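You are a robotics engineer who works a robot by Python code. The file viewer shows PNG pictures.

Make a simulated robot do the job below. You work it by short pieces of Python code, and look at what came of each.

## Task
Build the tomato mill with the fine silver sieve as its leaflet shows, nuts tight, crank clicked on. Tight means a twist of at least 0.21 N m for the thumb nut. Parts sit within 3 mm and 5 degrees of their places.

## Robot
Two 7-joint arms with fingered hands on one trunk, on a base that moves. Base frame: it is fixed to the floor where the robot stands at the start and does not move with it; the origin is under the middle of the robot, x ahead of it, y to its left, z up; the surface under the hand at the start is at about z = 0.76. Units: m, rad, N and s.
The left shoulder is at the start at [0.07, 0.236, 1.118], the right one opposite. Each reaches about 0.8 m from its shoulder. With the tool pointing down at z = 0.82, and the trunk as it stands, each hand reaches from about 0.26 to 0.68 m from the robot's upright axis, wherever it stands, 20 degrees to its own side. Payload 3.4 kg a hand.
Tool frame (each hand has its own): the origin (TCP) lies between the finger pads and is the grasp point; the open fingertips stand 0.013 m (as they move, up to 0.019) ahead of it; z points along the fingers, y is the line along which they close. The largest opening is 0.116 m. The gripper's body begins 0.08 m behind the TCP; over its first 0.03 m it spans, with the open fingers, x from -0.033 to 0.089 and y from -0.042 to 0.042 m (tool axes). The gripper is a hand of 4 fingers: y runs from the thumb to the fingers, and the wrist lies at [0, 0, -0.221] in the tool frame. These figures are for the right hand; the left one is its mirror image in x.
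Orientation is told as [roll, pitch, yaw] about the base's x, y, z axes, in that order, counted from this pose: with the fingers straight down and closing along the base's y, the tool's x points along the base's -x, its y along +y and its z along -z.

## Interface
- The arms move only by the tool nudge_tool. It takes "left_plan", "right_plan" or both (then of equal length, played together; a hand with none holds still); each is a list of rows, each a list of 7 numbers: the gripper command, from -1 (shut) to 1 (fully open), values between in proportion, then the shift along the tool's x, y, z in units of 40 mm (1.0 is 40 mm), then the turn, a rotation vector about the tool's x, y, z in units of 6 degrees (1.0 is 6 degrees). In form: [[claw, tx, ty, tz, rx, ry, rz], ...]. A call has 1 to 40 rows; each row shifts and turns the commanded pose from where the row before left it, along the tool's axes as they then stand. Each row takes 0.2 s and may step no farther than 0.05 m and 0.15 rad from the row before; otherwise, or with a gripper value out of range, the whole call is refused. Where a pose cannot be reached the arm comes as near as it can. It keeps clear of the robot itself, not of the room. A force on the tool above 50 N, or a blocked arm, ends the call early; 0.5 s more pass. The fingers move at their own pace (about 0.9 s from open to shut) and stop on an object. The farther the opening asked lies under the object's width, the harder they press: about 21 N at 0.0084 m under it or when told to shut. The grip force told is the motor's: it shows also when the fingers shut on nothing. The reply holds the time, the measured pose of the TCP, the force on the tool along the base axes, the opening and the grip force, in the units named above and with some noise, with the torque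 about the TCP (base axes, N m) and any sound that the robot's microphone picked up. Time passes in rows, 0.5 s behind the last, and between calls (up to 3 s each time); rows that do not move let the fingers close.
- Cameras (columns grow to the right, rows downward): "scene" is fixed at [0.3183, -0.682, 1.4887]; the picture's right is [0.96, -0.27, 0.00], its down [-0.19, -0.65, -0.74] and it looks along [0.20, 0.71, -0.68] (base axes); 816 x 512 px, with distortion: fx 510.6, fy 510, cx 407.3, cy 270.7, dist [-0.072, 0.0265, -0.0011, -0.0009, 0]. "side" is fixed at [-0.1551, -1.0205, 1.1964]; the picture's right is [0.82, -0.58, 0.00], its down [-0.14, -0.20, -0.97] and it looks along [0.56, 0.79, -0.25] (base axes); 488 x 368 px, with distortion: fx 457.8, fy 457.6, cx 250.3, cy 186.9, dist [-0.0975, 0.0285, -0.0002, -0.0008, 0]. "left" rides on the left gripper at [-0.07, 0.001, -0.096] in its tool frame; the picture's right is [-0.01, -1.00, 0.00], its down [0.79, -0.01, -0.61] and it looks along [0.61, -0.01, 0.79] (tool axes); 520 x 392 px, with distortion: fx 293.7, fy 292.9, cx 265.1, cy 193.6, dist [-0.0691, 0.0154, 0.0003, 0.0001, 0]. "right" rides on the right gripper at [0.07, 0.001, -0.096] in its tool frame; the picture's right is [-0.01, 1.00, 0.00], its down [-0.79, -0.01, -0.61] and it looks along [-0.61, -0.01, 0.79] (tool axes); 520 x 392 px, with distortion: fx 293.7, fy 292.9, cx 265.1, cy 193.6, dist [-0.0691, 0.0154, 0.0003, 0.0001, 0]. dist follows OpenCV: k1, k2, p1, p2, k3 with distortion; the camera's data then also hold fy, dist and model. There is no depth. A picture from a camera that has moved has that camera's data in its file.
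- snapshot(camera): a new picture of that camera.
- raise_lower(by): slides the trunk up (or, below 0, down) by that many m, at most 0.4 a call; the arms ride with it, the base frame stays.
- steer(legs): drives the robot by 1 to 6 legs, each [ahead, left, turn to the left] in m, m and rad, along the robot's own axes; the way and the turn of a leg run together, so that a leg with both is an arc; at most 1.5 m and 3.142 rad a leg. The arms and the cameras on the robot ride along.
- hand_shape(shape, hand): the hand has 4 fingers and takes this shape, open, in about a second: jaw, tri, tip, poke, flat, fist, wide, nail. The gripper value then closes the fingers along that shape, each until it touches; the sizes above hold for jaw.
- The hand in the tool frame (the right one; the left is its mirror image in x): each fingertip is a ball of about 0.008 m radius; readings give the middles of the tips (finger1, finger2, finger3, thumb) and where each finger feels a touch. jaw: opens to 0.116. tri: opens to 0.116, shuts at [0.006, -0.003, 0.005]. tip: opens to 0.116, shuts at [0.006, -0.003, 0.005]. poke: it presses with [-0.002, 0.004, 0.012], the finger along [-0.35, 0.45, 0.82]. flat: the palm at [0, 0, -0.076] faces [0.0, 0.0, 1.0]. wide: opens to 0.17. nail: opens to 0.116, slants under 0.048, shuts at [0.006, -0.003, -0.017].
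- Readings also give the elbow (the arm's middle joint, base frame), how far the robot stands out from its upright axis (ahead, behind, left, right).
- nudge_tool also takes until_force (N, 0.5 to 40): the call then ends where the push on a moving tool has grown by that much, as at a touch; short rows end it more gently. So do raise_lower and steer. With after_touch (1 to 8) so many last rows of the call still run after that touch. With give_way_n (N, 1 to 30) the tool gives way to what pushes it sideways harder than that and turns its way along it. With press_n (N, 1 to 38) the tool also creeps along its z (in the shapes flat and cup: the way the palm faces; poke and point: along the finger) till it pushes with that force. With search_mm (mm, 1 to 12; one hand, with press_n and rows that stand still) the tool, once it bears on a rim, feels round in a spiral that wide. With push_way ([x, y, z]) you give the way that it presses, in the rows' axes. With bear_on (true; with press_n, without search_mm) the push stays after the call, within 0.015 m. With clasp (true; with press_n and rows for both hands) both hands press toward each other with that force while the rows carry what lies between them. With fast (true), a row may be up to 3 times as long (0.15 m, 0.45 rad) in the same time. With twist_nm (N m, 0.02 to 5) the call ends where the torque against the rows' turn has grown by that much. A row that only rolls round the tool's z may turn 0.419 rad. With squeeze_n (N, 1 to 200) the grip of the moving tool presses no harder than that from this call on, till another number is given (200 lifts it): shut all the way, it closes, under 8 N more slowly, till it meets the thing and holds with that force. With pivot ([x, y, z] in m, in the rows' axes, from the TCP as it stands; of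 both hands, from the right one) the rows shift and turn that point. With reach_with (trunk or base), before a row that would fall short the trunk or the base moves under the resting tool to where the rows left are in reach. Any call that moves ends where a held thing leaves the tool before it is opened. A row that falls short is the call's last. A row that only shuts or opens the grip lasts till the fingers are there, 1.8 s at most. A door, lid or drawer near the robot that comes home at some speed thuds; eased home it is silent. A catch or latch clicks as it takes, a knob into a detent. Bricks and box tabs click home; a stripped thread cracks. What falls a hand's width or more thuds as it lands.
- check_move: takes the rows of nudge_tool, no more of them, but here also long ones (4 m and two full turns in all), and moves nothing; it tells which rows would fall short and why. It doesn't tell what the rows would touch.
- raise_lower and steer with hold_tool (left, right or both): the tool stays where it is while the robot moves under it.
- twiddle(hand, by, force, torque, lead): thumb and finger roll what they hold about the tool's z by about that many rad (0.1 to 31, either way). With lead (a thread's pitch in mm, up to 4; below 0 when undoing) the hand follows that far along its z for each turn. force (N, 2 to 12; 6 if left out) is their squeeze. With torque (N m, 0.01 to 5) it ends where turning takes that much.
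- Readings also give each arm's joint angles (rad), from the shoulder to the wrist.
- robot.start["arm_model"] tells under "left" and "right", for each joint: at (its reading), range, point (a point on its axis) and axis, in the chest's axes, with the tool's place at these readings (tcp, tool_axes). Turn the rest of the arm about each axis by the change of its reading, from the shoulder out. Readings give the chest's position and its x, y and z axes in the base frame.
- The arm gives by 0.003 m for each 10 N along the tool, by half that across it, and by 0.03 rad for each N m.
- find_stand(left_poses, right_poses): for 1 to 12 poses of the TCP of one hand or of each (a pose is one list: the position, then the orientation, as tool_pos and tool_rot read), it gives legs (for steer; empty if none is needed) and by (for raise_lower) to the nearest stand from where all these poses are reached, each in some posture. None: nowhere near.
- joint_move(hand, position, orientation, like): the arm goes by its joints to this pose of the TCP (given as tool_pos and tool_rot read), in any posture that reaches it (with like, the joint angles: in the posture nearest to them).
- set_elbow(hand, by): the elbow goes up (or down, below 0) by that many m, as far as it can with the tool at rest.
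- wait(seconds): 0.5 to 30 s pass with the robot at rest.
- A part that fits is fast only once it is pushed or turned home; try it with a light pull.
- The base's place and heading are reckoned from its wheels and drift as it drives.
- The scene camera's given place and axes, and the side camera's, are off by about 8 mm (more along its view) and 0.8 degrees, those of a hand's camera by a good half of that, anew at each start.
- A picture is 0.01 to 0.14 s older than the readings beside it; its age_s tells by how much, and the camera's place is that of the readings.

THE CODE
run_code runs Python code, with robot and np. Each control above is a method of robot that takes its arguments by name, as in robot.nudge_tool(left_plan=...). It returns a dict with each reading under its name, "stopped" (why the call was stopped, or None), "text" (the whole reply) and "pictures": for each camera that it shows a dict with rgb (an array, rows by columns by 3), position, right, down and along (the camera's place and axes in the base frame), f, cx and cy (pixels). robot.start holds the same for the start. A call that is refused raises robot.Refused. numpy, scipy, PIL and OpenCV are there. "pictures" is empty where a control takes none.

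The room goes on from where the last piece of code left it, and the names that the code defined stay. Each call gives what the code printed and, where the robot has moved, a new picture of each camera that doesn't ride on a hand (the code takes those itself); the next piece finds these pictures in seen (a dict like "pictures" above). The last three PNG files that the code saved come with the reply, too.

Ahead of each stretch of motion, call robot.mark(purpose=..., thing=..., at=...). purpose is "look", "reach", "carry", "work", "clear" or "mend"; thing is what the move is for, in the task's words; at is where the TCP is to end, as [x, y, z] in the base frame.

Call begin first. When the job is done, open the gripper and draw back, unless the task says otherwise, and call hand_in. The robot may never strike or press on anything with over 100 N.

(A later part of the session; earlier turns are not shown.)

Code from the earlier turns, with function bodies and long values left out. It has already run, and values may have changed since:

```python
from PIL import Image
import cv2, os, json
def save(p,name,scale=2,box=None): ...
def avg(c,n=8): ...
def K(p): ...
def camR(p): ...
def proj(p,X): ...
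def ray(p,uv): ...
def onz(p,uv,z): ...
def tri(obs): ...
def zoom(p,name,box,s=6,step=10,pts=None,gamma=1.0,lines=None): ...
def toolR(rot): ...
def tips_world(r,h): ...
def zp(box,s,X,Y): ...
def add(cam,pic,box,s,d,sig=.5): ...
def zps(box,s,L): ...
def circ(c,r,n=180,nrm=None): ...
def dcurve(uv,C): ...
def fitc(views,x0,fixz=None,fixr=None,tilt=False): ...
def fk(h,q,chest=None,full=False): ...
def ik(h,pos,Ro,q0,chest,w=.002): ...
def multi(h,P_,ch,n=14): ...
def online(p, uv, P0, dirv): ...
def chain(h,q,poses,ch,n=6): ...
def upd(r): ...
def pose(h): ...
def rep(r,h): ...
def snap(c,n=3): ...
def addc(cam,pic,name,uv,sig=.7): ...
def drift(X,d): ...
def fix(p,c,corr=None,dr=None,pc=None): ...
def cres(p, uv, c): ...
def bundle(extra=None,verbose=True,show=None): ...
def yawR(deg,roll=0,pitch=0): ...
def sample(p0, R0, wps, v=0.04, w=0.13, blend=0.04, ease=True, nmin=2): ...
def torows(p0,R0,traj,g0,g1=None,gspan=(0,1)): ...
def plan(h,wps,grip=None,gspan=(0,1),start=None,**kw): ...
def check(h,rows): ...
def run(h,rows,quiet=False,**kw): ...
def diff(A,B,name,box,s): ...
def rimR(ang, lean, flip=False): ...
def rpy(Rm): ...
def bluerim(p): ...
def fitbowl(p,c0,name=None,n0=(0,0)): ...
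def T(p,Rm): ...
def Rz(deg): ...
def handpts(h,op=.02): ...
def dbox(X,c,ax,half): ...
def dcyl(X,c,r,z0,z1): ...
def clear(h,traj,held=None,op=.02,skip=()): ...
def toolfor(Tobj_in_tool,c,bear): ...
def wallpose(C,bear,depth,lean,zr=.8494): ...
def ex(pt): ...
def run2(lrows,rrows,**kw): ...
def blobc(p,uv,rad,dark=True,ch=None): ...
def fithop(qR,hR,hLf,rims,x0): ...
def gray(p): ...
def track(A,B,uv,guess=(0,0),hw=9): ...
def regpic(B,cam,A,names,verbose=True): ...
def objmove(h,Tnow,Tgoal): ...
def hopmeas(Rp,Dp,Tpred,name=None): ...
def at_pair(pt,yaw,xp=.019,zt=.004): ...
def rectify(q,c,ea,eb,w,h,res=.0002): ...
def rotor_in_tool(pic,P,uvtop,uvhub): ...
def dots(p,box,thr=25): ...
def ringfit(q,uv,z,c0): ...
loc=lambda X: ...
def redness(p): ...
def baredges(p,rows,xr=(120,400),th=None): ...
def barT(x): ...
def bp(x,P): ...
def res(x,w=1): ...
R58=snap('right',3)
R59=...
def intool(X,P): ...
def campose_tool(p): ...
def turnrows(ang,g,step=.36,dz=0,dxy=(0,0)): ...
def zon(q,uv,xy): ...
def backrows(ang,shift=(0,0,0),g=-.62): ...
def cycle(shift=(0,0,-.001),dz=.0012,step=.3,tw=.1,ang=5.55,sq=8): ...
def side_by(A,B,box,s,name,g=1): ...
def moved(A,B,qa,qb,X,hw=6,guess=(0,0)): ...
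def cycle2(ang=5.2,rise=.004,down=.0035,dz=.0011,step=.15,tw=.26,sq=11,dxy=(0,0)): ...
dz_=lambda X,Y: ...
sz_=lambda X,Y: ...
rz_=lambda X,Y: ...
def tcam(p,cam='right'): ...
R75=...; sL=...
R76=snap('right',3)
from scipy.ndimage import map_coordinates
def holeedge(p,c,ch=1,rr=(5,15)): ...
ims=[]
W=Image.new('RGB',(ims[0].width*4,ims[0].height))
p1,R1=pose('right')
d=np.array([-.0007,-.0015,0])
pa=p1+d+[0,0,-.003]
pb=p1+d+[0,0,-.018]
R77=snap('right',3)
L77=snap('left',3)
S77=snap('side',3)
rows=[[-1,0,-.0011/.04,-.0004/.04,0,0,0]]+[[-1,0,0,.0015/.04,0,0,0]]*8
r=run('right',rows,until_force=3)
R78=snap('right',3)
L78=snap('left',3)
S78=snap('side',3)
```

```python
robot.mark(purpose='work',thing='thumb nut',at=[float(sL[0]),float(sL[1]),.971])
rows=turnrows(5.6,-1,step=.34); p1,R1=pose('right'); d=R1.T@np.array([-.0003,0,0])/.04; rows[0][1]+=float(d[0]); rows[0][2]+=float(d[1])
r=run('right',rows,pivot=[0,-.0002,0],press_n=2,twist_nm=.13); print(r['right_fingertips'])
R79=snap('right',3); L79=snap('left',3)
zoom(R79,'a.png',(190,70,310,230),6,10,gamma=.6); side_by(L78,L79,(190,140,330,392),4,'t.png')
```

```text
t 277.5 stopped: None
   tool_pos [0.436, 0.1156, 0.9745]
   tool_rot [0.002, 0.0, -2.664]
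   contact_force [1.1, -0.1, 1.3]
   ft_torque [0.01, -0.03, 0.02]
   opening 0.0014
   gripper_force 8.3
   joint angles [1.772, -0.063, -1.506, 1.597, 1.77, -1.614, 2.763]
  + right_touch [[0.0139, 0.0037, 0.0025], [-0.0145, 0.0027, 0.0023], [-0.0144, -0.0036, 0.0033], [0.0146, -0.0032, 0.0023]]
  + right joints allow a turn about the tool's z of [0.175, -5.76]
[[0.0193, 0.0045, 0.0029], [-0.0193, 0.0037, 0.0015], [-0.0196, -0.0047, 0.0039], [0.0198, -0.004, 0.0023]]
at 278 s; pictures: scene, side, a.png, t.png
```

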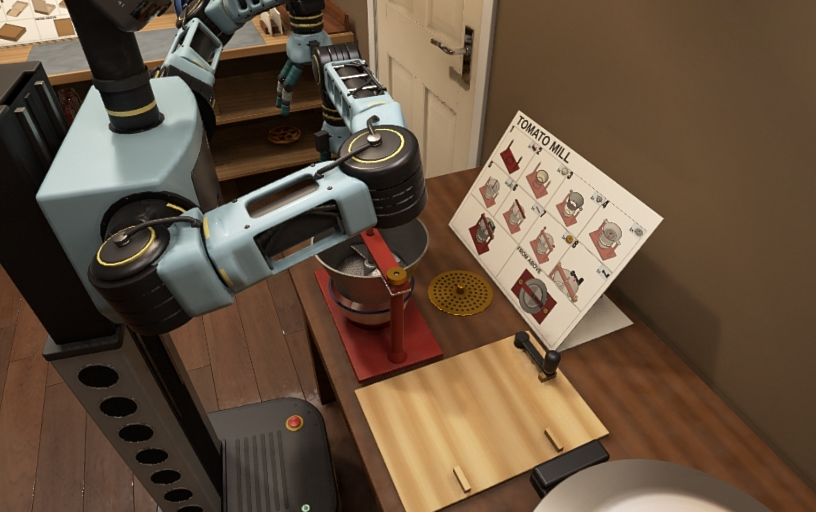

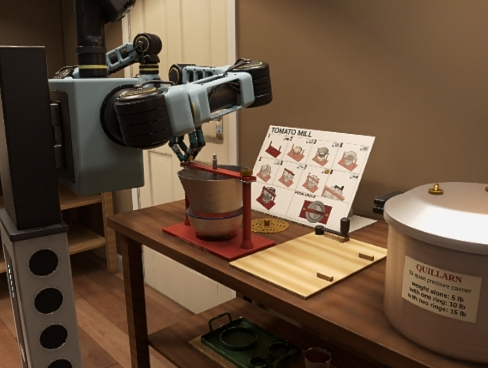

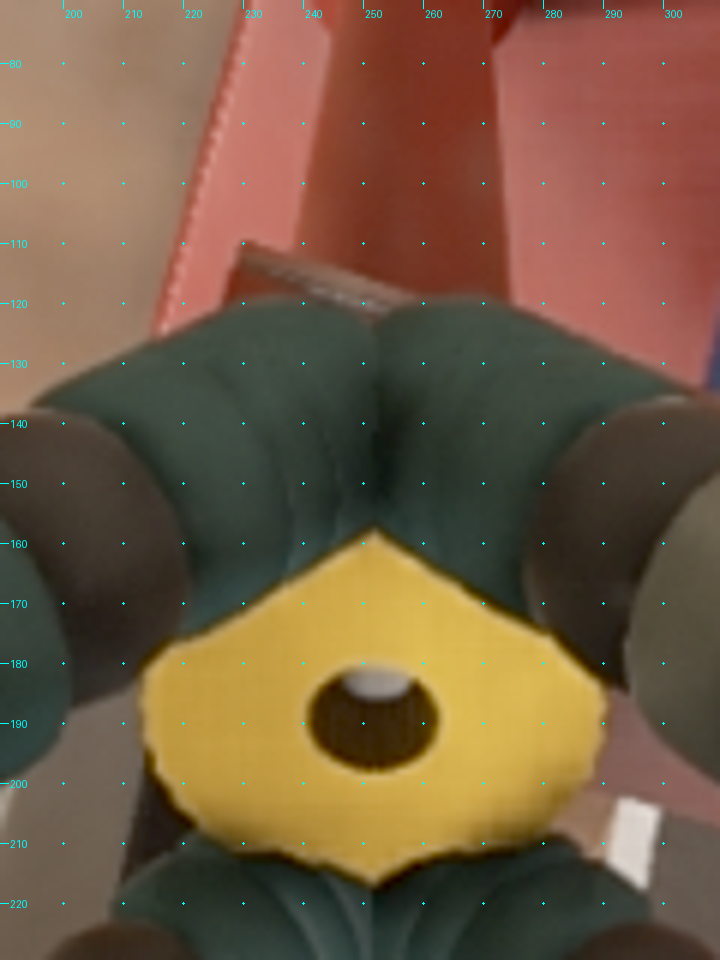

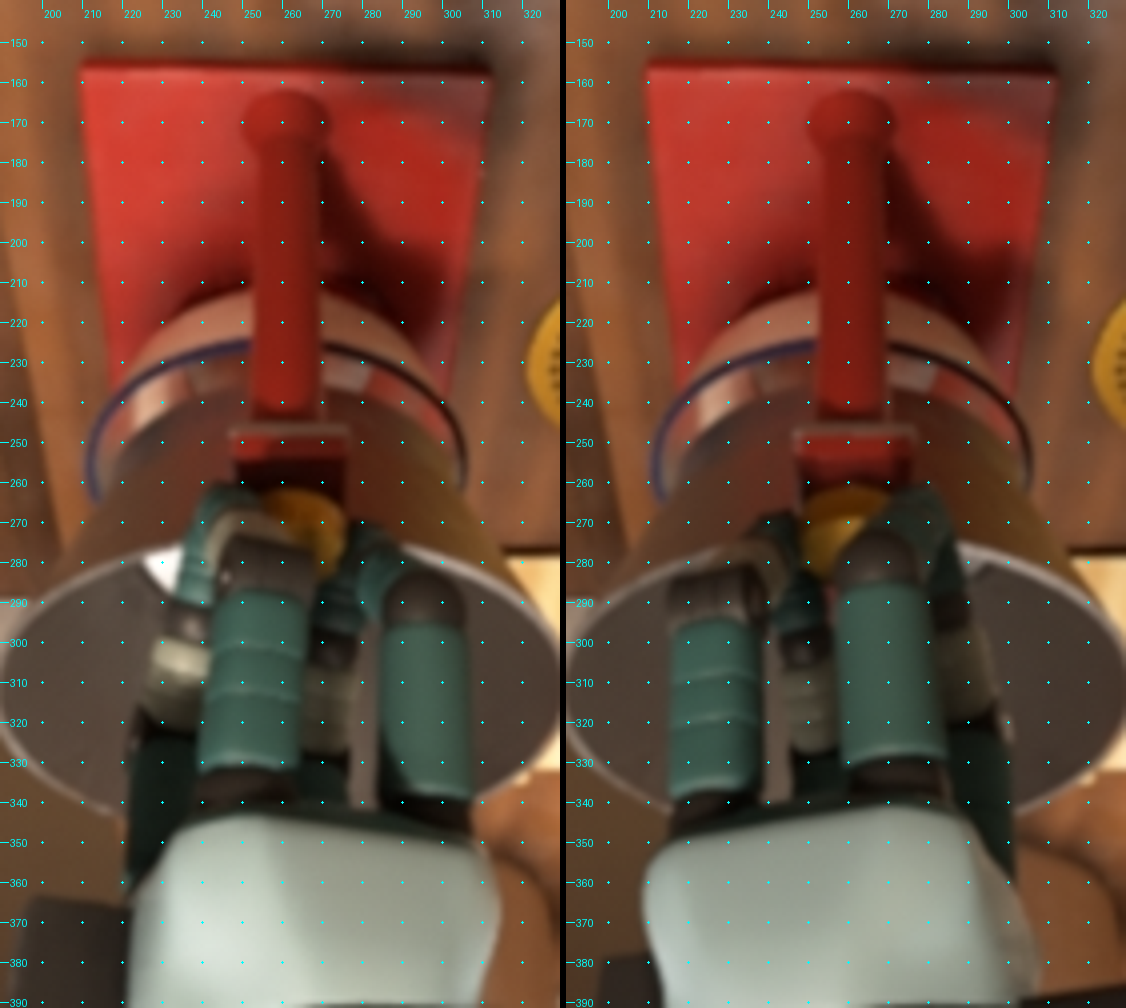

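```python
for k,(rise,down,step) in enumerate([(.001,.0012,.34),(.002,.002,.34),(.003,.003,.28)]):
    r=cycle2(ang=5.6,rise=rise,down=down,dz=.0011,step=step,tw=.13,sq=8)
    f=np.array(r['right_contact_force'])
    if r['stopped'] or np.linalg.norm(f[:2])>4 or r['right_tool_pos'][2]<.9695: break
R80=snap('right',3); L80=snap('left',3)
zoom(R80,'a.png',(190,70,310,230),6,10,gamma=.6); side_by(L79,L80,(190,140,330,392),4,'t.png')
```

```text
back None [0.4365, 0.1142, 0.9752] [-0.003, -0.003, 2.934] [0.7, -1.1, -0.5]
 turn None [0.4364, 0.1136, 0.9723] [0.003, -0.002, -2.665] [-0.9, -0.7, 0.2] [0.03, -0.03, 0.05] 0.0002 5.5 [[0.0141, 0.0049, 0.0038], [-0.0135, 0.0045, 0.0038], [-0.0142, -0.0061, 0.004], [0.0151, -0.003, 0.0036]] [[0.0186, 0.008, 0.0045], [-0.0191, 0.0064, 0.0044], [-0.0183, -0.007, 0.0044], [0.0199, -0.0061, 0.0044]] [("right joints allow a turn about the tool's z of", [0.175, -5.76])]
 back None [0.4357, 0.1156, 0.9748] [0.0, -0.004, 2.932] [-0.3, 0.2, 0.1]
 turn None [0.4355, 0.1148, 0.971] [-0.003, -0.002, -2.662] [-0.2, -0.9, -0.2] [0.0, 0.01, 0.01] 0.0001 5.9 [[0.0149, 0.0048, 0.0035], [-0.0141, 0.0044, 0.0034], [-0.0138, -0.0064, 0.0023], [0.0159, -0.002, 0.0068]] [[0.019, 0.0082, 0.0039], [-0.019, 0.0058, 0.0044], [-0.0184, -0.0073, 0.0023], [0.0207, -0.0053, 0.0042]] [("right joints allow a turn about the tool's z of", [0.175, -5.76])]
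 back None [0.4359, 0.1142, 0.9744] [0.002, 0.003, 2.937] [-0.1, 0.5, -0.2]
 turn stopped in row 19 (right hand): the torque grew by the amount asked; the commanded pose is now the measured one [0.4364, 0.1155, 0.9708] [-0.001, -0.002, -1.0] [1.5, -1.1, 0.9] [-0.03, -0.1, 0.02] 0.0 8.2 [[0.0148, 0.005, 0.0038], [-0.0142, 0.0076, 0.0131], [-0.0139, -0.0055, 0.0043], [0.0148, -0.0081, 0.0127]] [[0.0186, 0.0057, 0.0043], [-0.019, 0.0077, 0.0052], [-0.0189, -0.0065, 0.0036], [0.02, -0.0087, 0.0058]] [("right joints allow a turn about the tool's z of", [1.92, -4.014])]
at 307 s; pictures: scene, side, a.png, t.png
```

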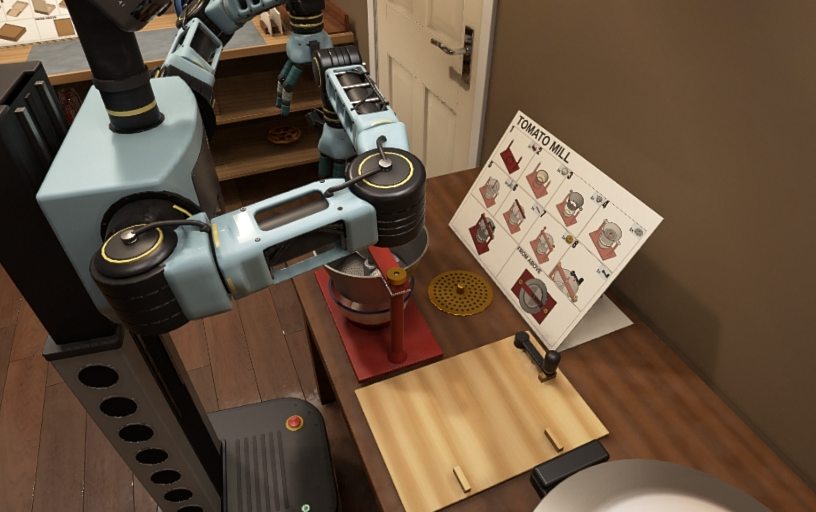

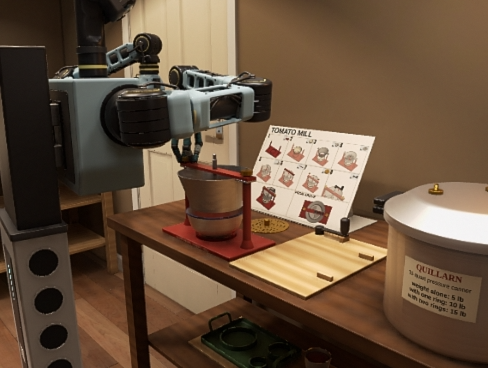

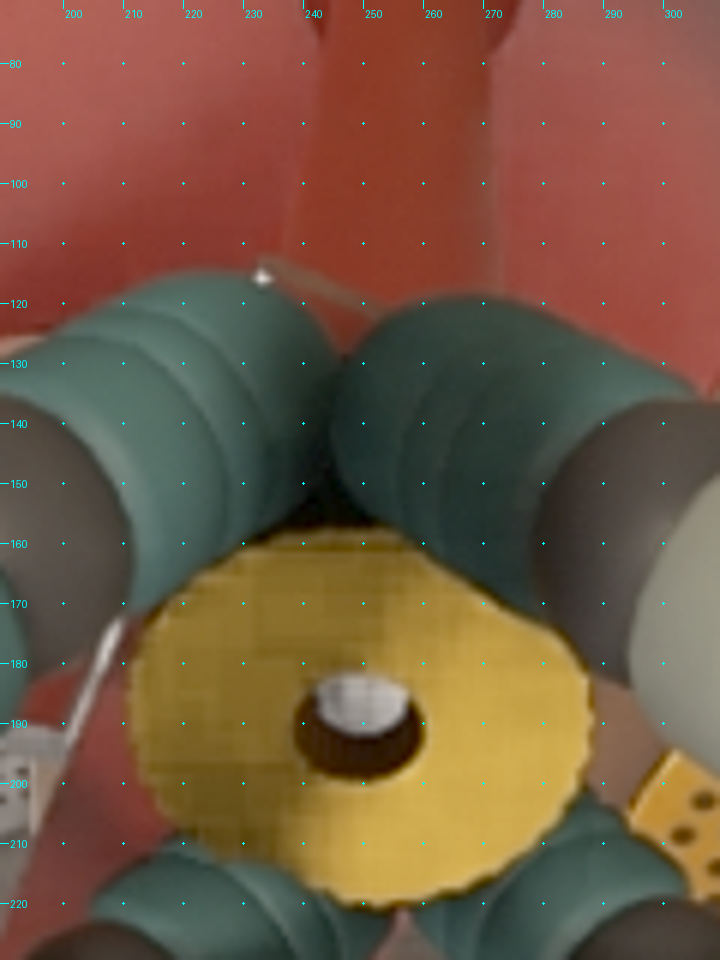

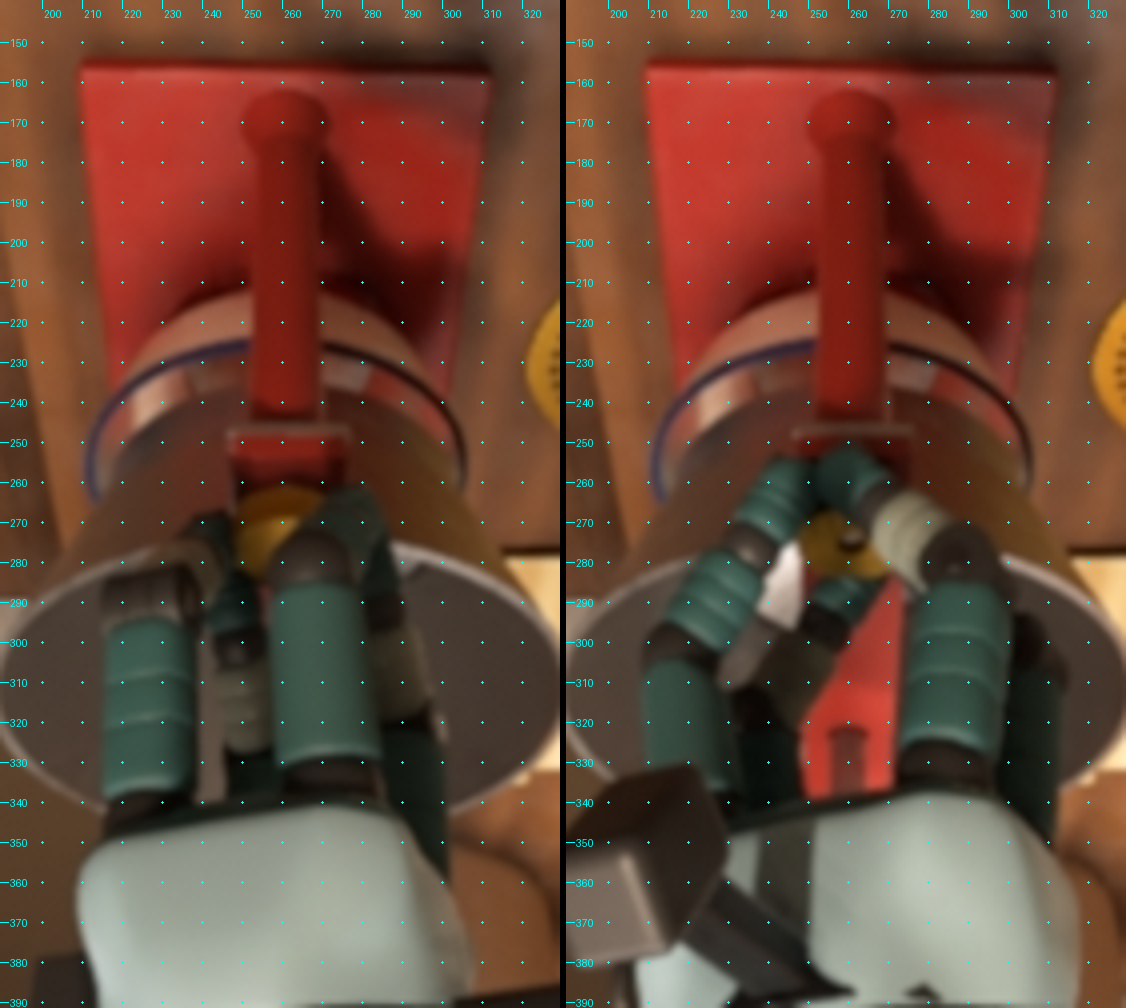

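```python
rows=[[-.72,0,-.0005/.04,-.002/.04,0,0,0],[-1,0,0,0,0,0,0]]+turnrows(1.65,-1,step=.25,dz=.0002)
r=run('right',rows,twist_nm=.15,squeeze_n=12); print(r['right_fingertips'])
R81=snap('right',3); zoom(R81,'a.png',(190,70,310,230),6,10,gamma=.6)
```

```text
t 308.5 stopped: stopped in row 4 (right hand): the torque grew by the amount asked; the commanded pose is now the measured one
   tool_pos [0.4363, 0.1161, 0.9699]
   tool_rot [0.004, -0.004, -1.137]
   contact_force [2.0, 2.1, 0.0]
   ft_torque [-0.05, -0.16, 0.04]
   opening 0.0
   gripper_force 12.3
   joint angles [1.649, -0.073, -1.422, 1.604, 1.646, -1.709, 1.251]
  + right_touch [[0.0149, 0.0027, 0.0045], [-0.0143, 0.0079, 0.014], [-0.0145, -0.0031, 0.0032], [0.0166, -0.0031, 0.004]]
  + right joints allow a turn about the tool's z of [1.745, -4.189]
  + stopped in row 4 (right hand) the torque grew by the amount asked; the commanded pose is now the measured one
[[0.0186, 0.0051, 0.0046], [-0.0194, 0.0072, 0.0052], [-0.0191, -0.0046, 0.0025], [0.0192, -0.0059, 0.0039]]
at 309 s; pictures: scene, side, a.png
```

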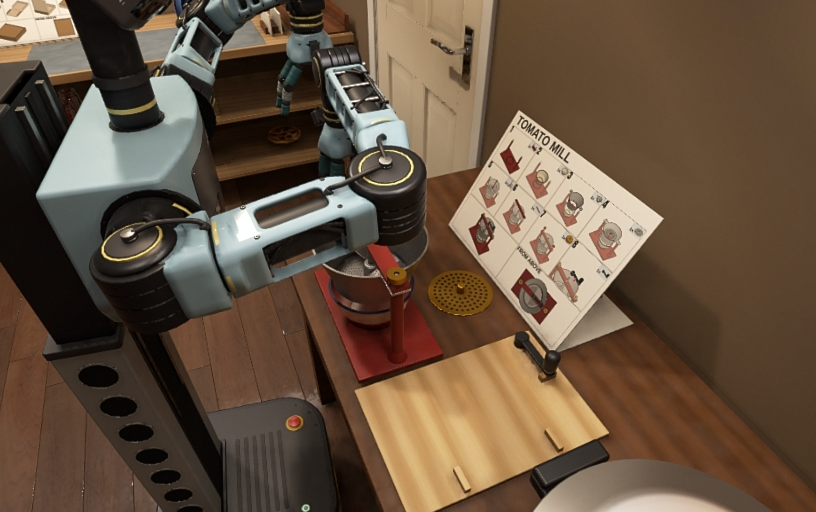

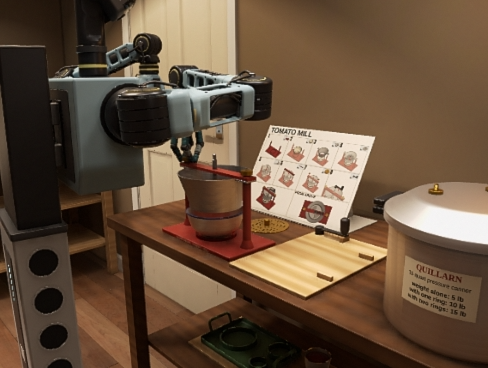

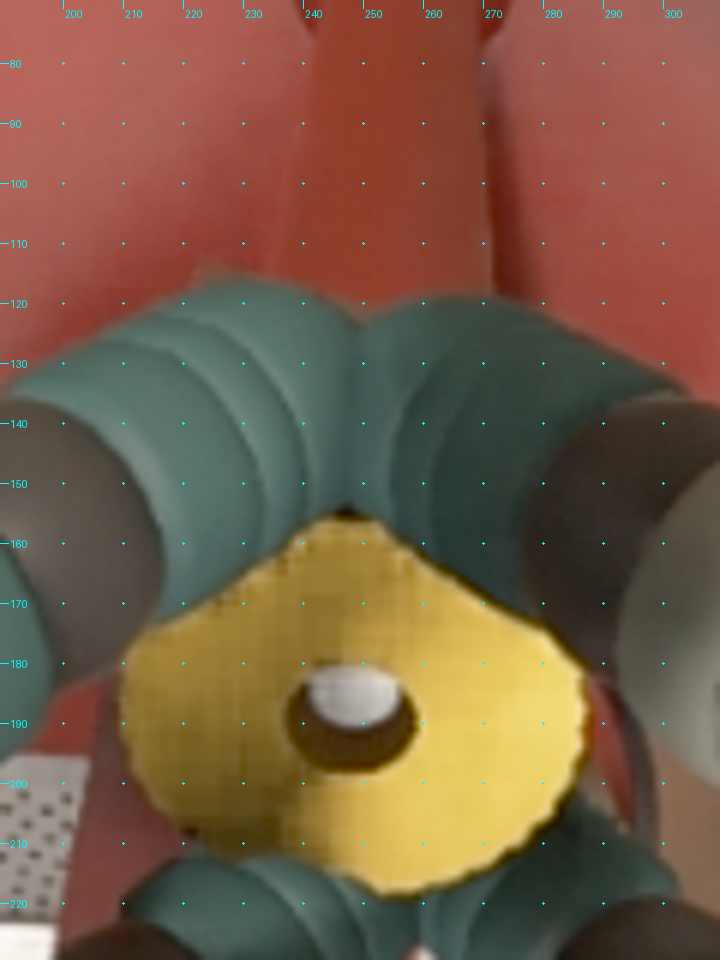

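```python
rows=[[-.62,0,0,-.0005/.04,0,0,0],[-.62,0,-.0012/.04,-.0022/.04,0,0,0]]
r=run('right',rows); print(r['right_fingertips'])
R82=snap('right',3); L82=snap('left',3); S82=snap('side',3)
zoom(R82,'a.png',(170,70,340,240),6,10,gamma=.6); side_by(L80,L82,(190,140,330,392),4,'t.png'); zoom(S82,'c.png',(172,142,202,168),30,10,gamma=.6)
```

```text
t 310.0 stopped: None
   tool_pos [0.4356, 0.115, 0.9733]
   tool_rot [0.001, 0.0, -1.134]
   contact_force [-0.4, 0.1, 0.4]
   ft_torque [0.01, 0.0, 0.04]
   opening 0.0226
   gripper_force 0.0
   joint angles [1.653, -0.073, -1.415, 1.604, 1.655, -1.716, 1.25]
  + right joints allow a turn about the tool's z of [1.745, -4.189]
[[0.0185, 0.0192, 0.0047], [-0.0194, 0.0195, 0.0043], [-0.0188, -0.0189, 0.0051], [0.0192, -0.0184, 0.0051]]
at 310 s; pictures: scene, side, a.png, t.png, c.png
```

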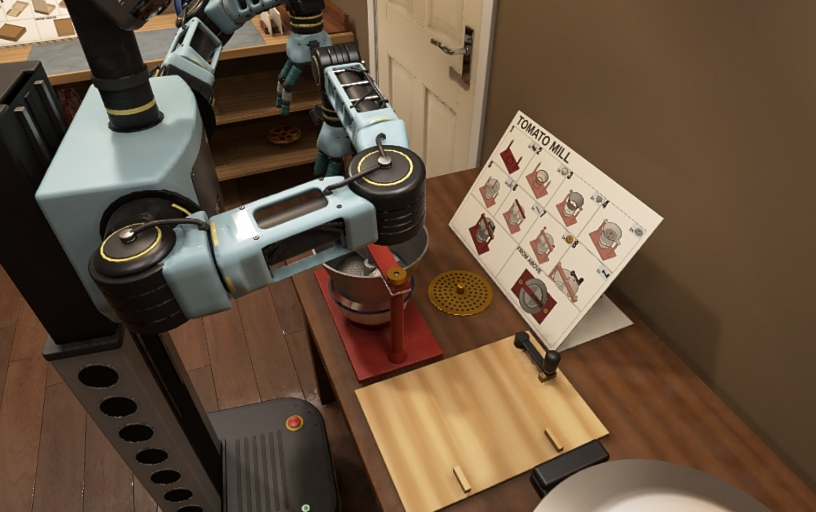

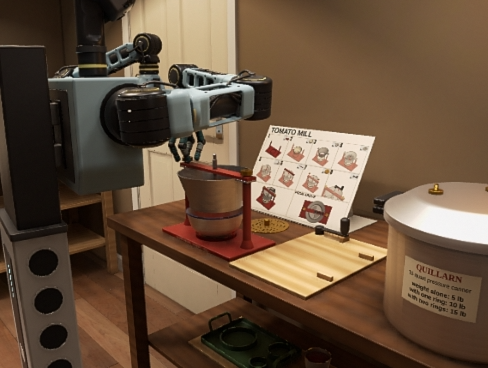

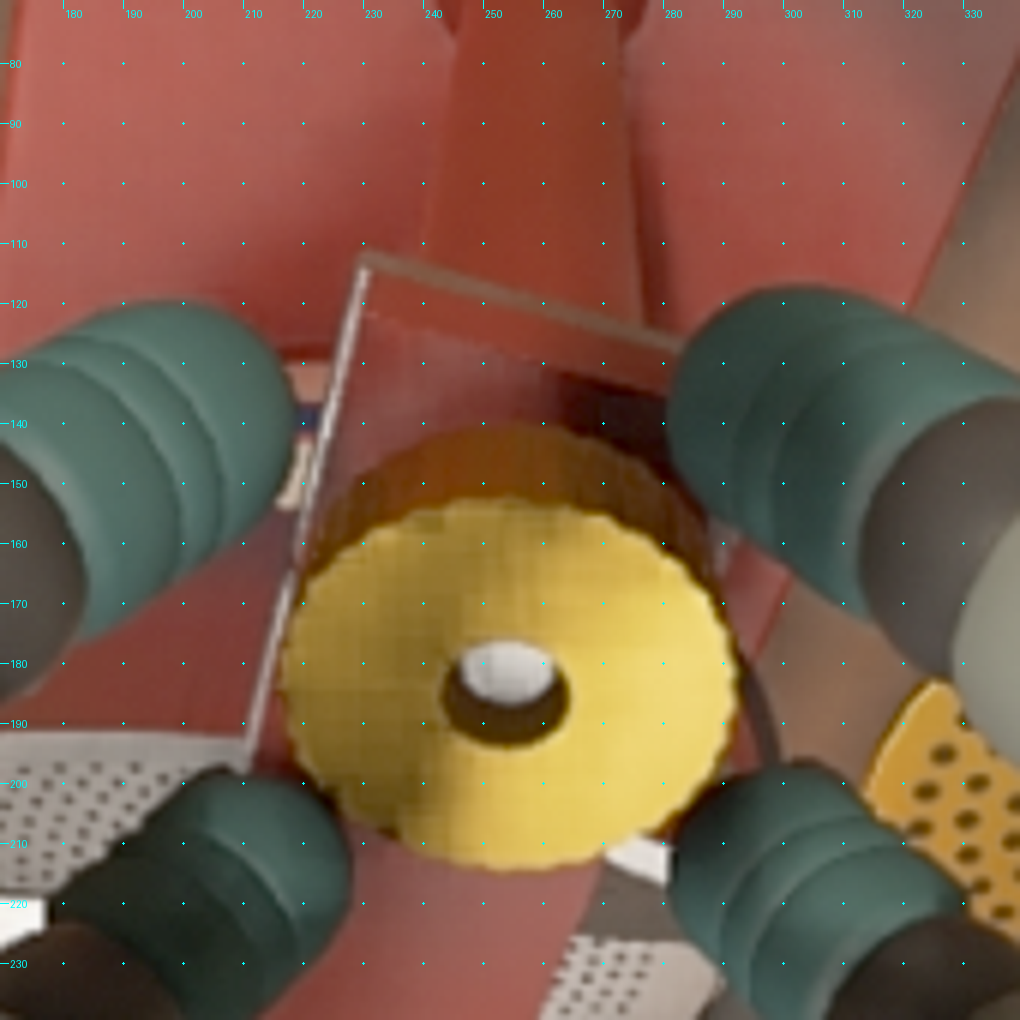

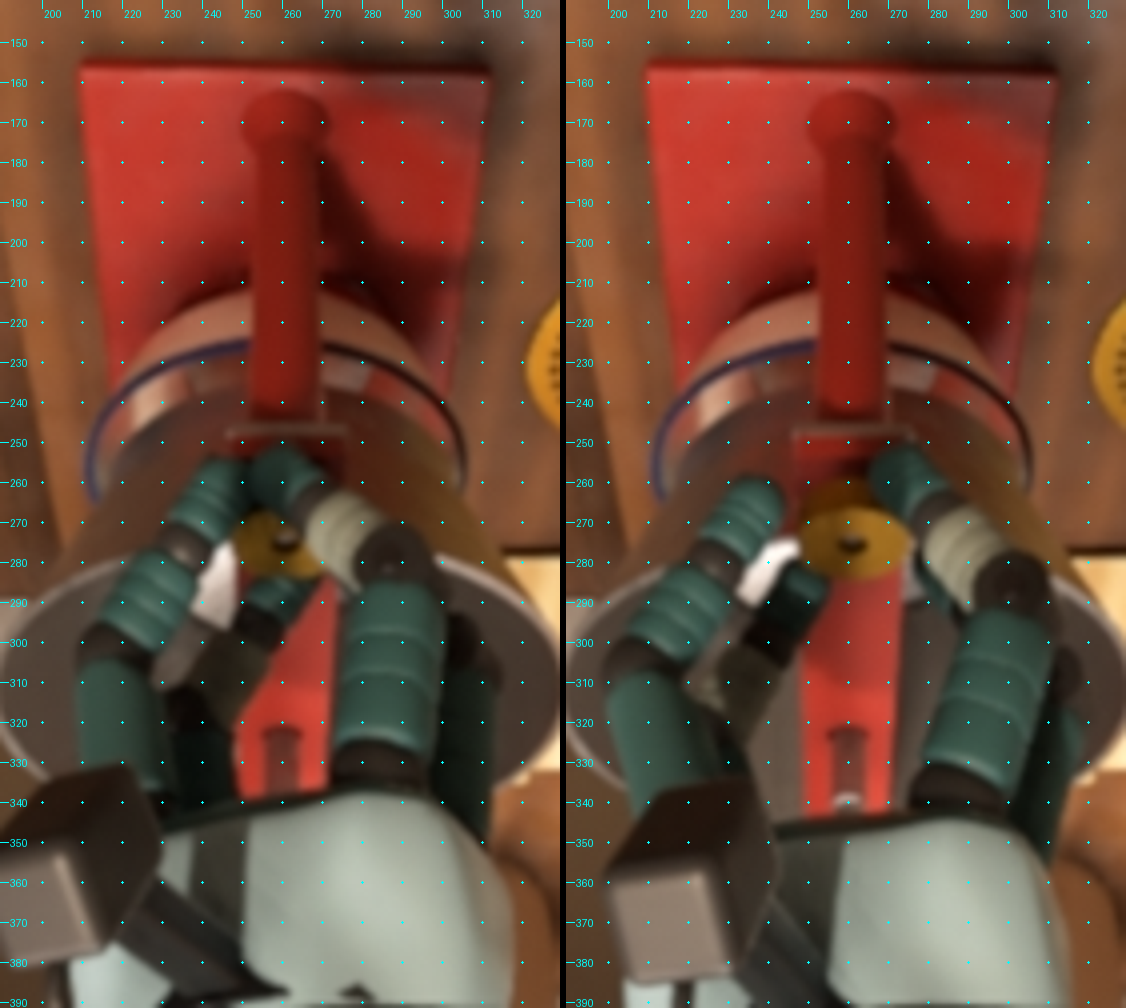

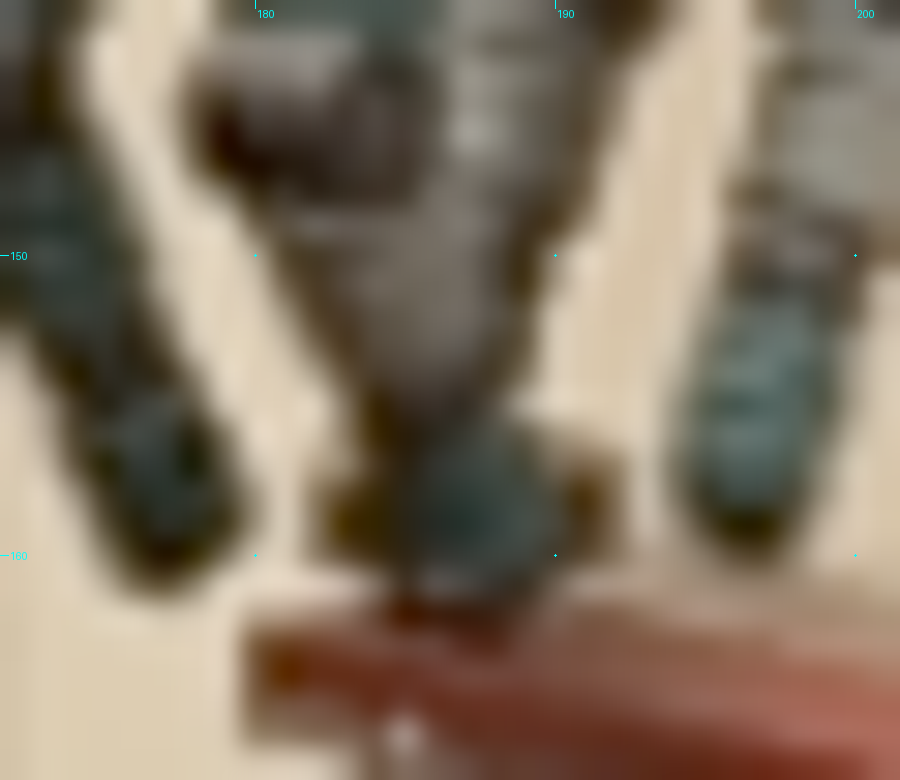

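```python
rows=[[-.72,0,.0005/.04,.0007/.04,0,0,0],[-1,0,0,0,0,0,0]]+turnrows(1.55,-1,step=.22,dz=.0002)
r=run('right',rows,twist_nm=.15,squeeze_n=12); print(r['right_fingertips'])
R83=snap('right',3); zoom(R83,'a.png',(190,70,310,230),6,10,gamma=.6)
```

```text
t 313.2 stopped: None
   tool_pos [0.4363, 0.1163, 0.9732]
   tool_rot [0.002, 0.001, -2.683]
   contact_force [-0.3, -1.0, -0.2]
   ft_torque [-0.02, -0.02, 0.01]
   opening 0.0015
   gripper_force 8.2
   joint angles [1.681, -0.072, -1.442, 1.599, 1.681, -1.688, 2.796]
  + right_touch [[0.0137, 0.0043, 0.004], [-0.0151, 0.0032, 0.0039], [-0.0142, -0.0038, 0.0047], [0.0145, -0.003, 0.0028]]
  + right joints allow a turn about the tool's z of [0.175, -5.76]
[[0.0196, 0.0066, 0.0042], [-0.0189, 0.0073, 0.0043], [-0.0188, -0.0058, 0.0042], [0.0192, -0.0067, 0.003]]
at 313 s; pictures: scene, side, a.png
```

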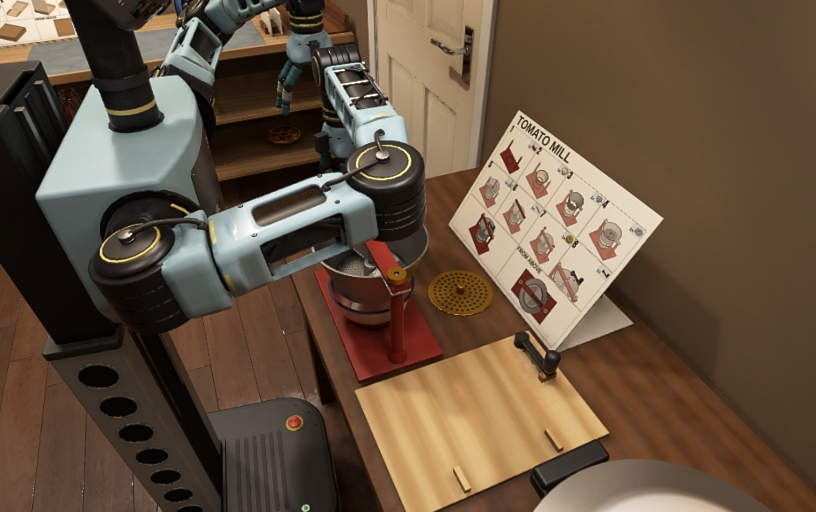

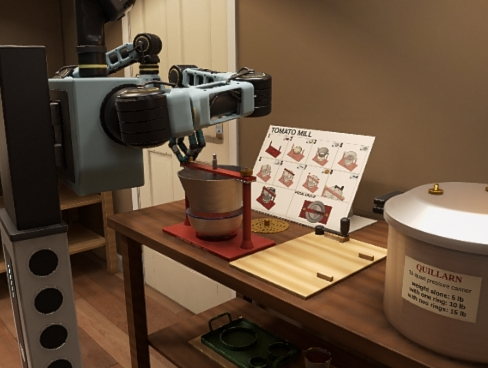

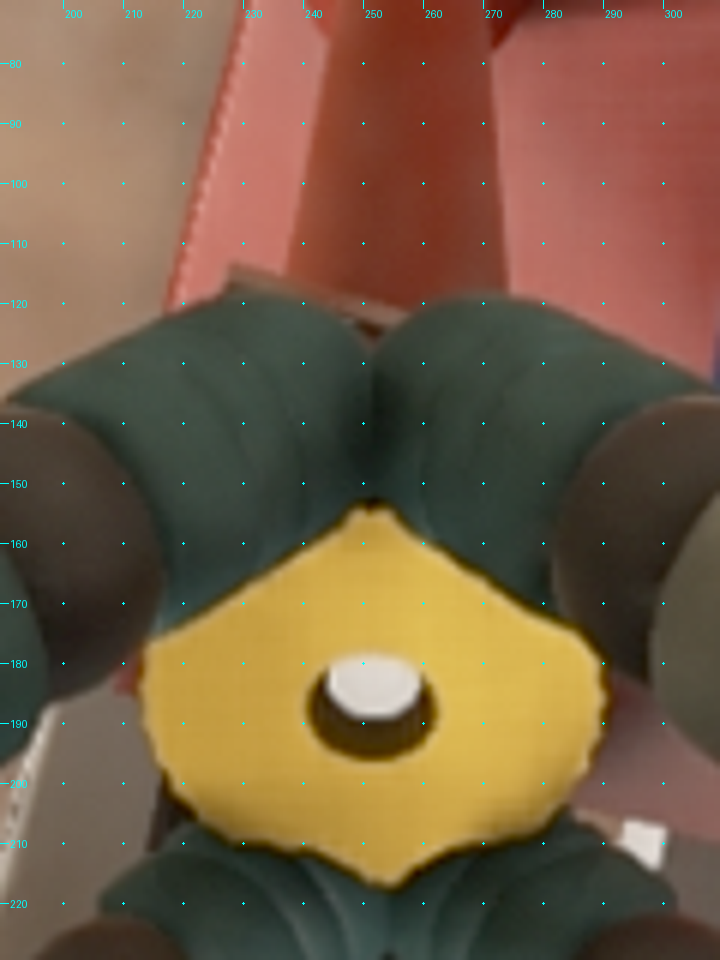

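```python
rows=[[-.58,0,0,0,0,0,0],[-.58,0,0,-.003/.04,0,0,0]]+turnrows(-5.6,-.58,step=.41)
r=run('right',rows,quiet=True); print(' back',r['stopped'],r['right_tool_pos'],r['right_tool_rot'],r['right_contact_force'])
st_=[.14]+[.28]*10+[.2,.16]+[.11]*21
rows=[[-.76,0,0,.0032/.04,0,0,0],[-1,0,0,0,0,0,0]]+[[-1,0,0,.0008*a/5.6/.04,0,0,float(a/np.radians(6))] for a in st_]; print(len(rows),sum(st_))
r=run('right',rows,twist_nm=.29,squeeze_n=14); print(r['right_fingertips'])
R84=snap('right',3); L84=snap('left',3); zoom(R84,'a.png',(190,70,310,230),6,10,gamma=.6); side_by(L82,L84,(190,140,330,392),4,'t.png')
```

```text
back None [0.4355, 0.1145, 0.9753] [0.001, 0.002, 2.913] [-0.5, 1.0, -0.3]
36 5.61
t 324.2 stopped: stopped in row 24 (right hand): the torque grew by the amount asked; the commanded pose is now the measured one
   tool_pos [0.4377, 0.1141, 0.9727]
   tool_rot [-0.001, -0.003, -1.279]
   contact_force [0.3, -0.9, -1.8]
   ft_torque [-0.01, 0.02, 0.09]
   opening 0.0001
   gripper_force 14.7
   joint angles [1.742, -0.066, -1.494, 1.595, 1.744, -1.634, 1.379]
  + right_touch [[0.0155, 0.0042, 0.004], None, None, None]
  + right joints allow a turn about the tool's z of [1.92, -4.363]
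  + stopped in row 24 (right hand) the torque grew by the amount asked; the commanded pose is now the measured one
[[0.0188, 0.0048, 0.0034], [-0.0189, 0.0037, 0.0041], [-0.0191, -0.002, 0.0021], [0.0215, -0.0018, 0.003]]
at 324 s; pictures: scene, side, a.png, t.png
```

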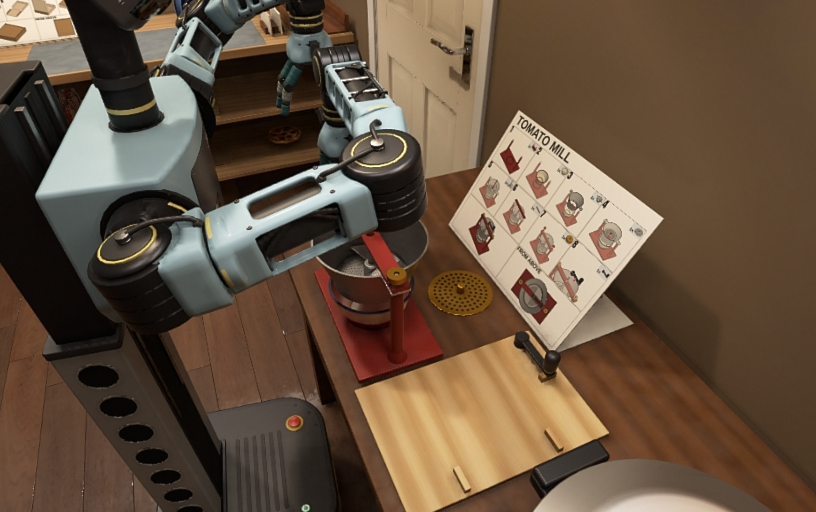

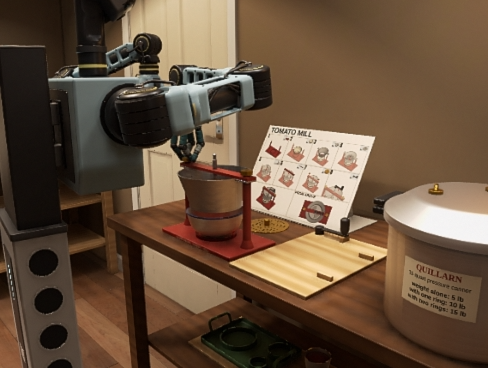

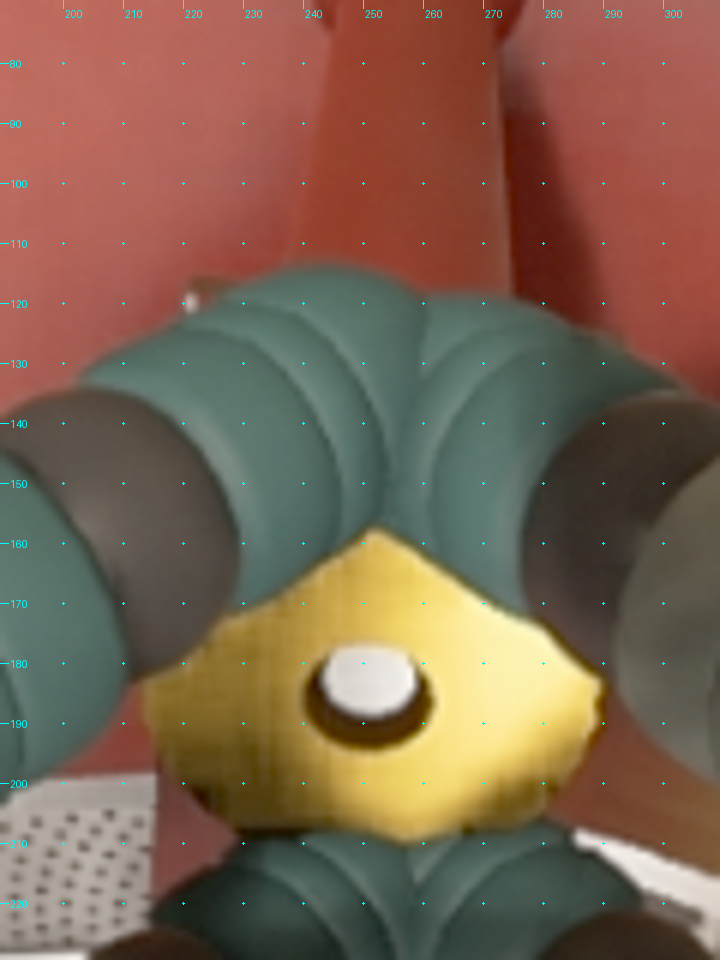

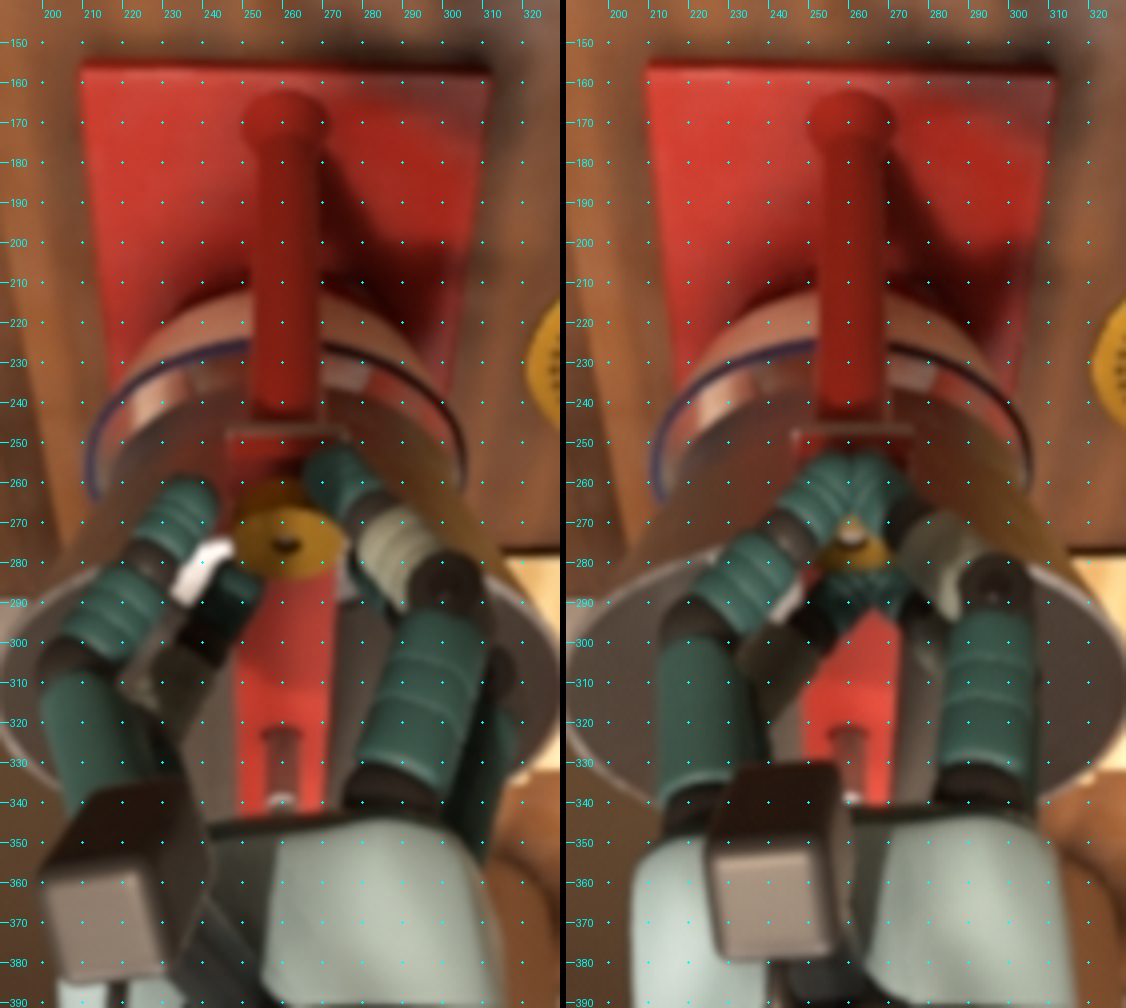

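```python
rows=turnrows(.22,-1,step=.05,dz=.0003)+[[-1,0,0,0,0,0,0]]*1
r=run('right',rows,twist_nm=.33); print(r['right_fingertips'])
R85=snap('right',3); zoom(R85,'a.png',(190,70,310,230),6,10,gamma=.6)
```

```text
t 326.8 stopped: stopped in row 6 (right hand): the torque grew by the amount asked; the commanded pose is now the measured one
   tool_pos [0.4379, 0.114, 0.9725]
   tool_rot [-0.006, 0.0, -1.455]
   contact_force [0.9, -1.2, 0.7]
   ft_torque [0.0, -0.01, 0.33]
   opening 0.0001
   gripper_force 14.1
   joint angles [1.744, -0.066, -1.496, 1.593, 1.747, -1.63, 1.553]
  + right_touch [[0.0161, 0.0042, 0.004], None, [-0.015, -0.004, 0.002], None]
  + right joints allow a turn about the tool's z of [1.396, -4.538]
  + stopped in row 6 (right hand) the torque grew by the amount asked; the commanded pose is now the measured one
[[0.0188, 0.0048, 0.0034], [-0.0192, 0.0048, 0.004], [-0.0191, -0.002, 0.0021], [0.0215, -0.0018, 0.003]]
at 327 s; pictures: scene, side, a.png
```

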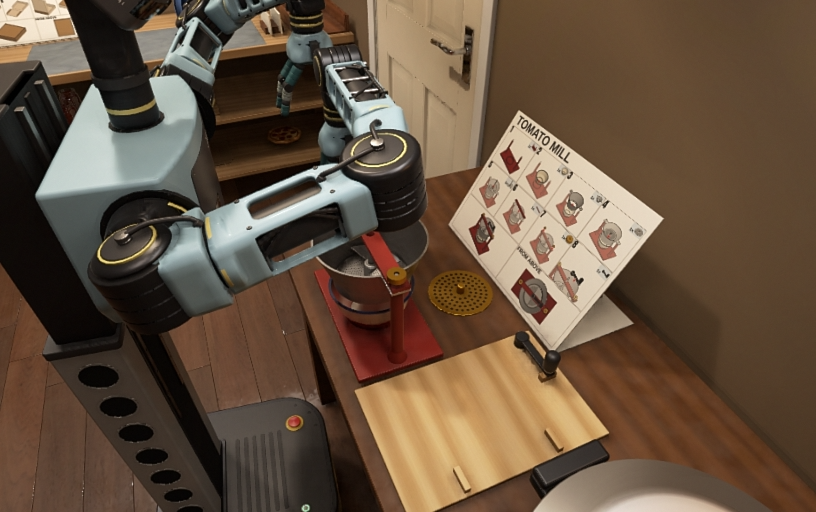

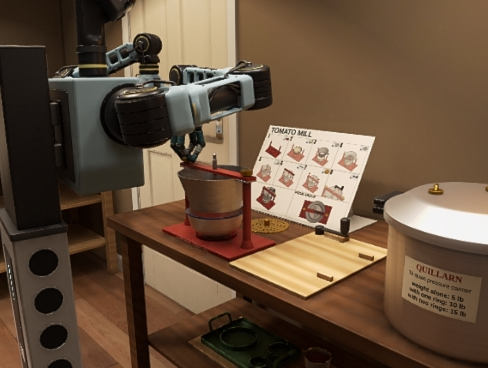

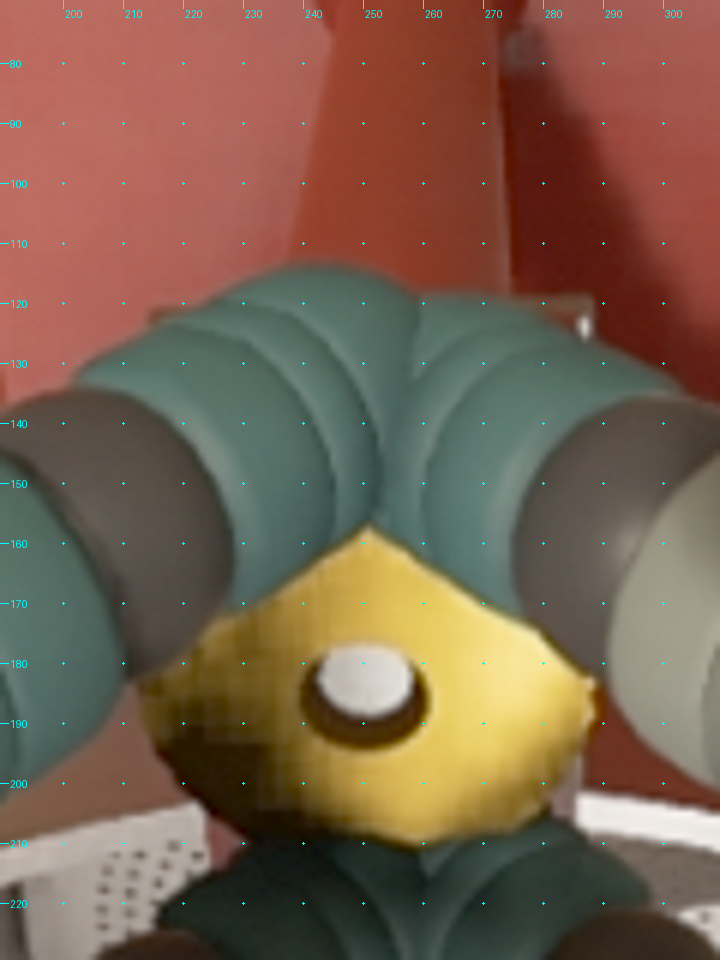

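```python
p1,R1=pose('right'); up=p1+[0,0,.036]
robot.mark(purpose='clear',thing='thumb nut',at=[float(x) for x in up])
rows=[[-.45,0,0,-.001/.04,0,0,0]]+plan('right',[(up,R1)],v=.018,ease=False)
for x in rows: x[0]=-.45
r=run('right',rows,quiet=True); print(r['stopped'],r['right_contact_force'],r['right_opening'],r['right_tool_pos'])
hub=np.array([.6918,-.1603,.7885]); YC=-83.5; Rc=yawR(YC)
hov=hub-Rc@[.019,0,0]; hov[2]=.858
wps=[([.58,.02,1.02],Rc),([.68,-.15,.93],Rc),(hov,Rc)]
p1,R1=pose('right'); tr=sample(p1,R1,wps,v=.037,w=.13,blend=.04); clear('right',tr,None,.038)
rr=torows(p1,R1,tr,-.45,-.38); print(len(rr))
robot.mark(purpose='reach',thing='crank',at=[float(x) for x in hov])
r=run('right',rr)
R86=snap('right',3); L86=snap('left',4); D86=snap('scene',4); S86=snap('side',4)
save(R86,'a.png',2); save(L86,'b.png',2); zoom(S86,'c.png',(150,135,290,270),7,10)
```

```text
None [0.4, 0.0, -0.3] 0.0331 [0.4361, 0.1155, 1.0088]
clear {'postL': (0.029, 0), 'postR': (0.116, 8), 'leaflet': (0.047, 14), 'hopper': (0.042, 7), 'cooker': (0.208, 14), 'rotor': (0.043, 2)}
15
t 331.5 stopped: None
   tool_pos [0.6952, -0.1793, 0.857]
   tool_rot [0.002, 0.004, -1.464]
   contact_force [-0.3, -0.9, -0.1]
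   ft_torque [-0.05, -0.03, 0.03]
   opening 0.0352
   gripper_force 0.0
   joint angles [1.506, 0.456, -1.597, 1.065, 1.548, -1.489, 0.501]
  + right joints allow a turn about the tool's z of [2.443, -3.491]
at 332 s; pictures: scene, side, a.png, b.png, c.png
```

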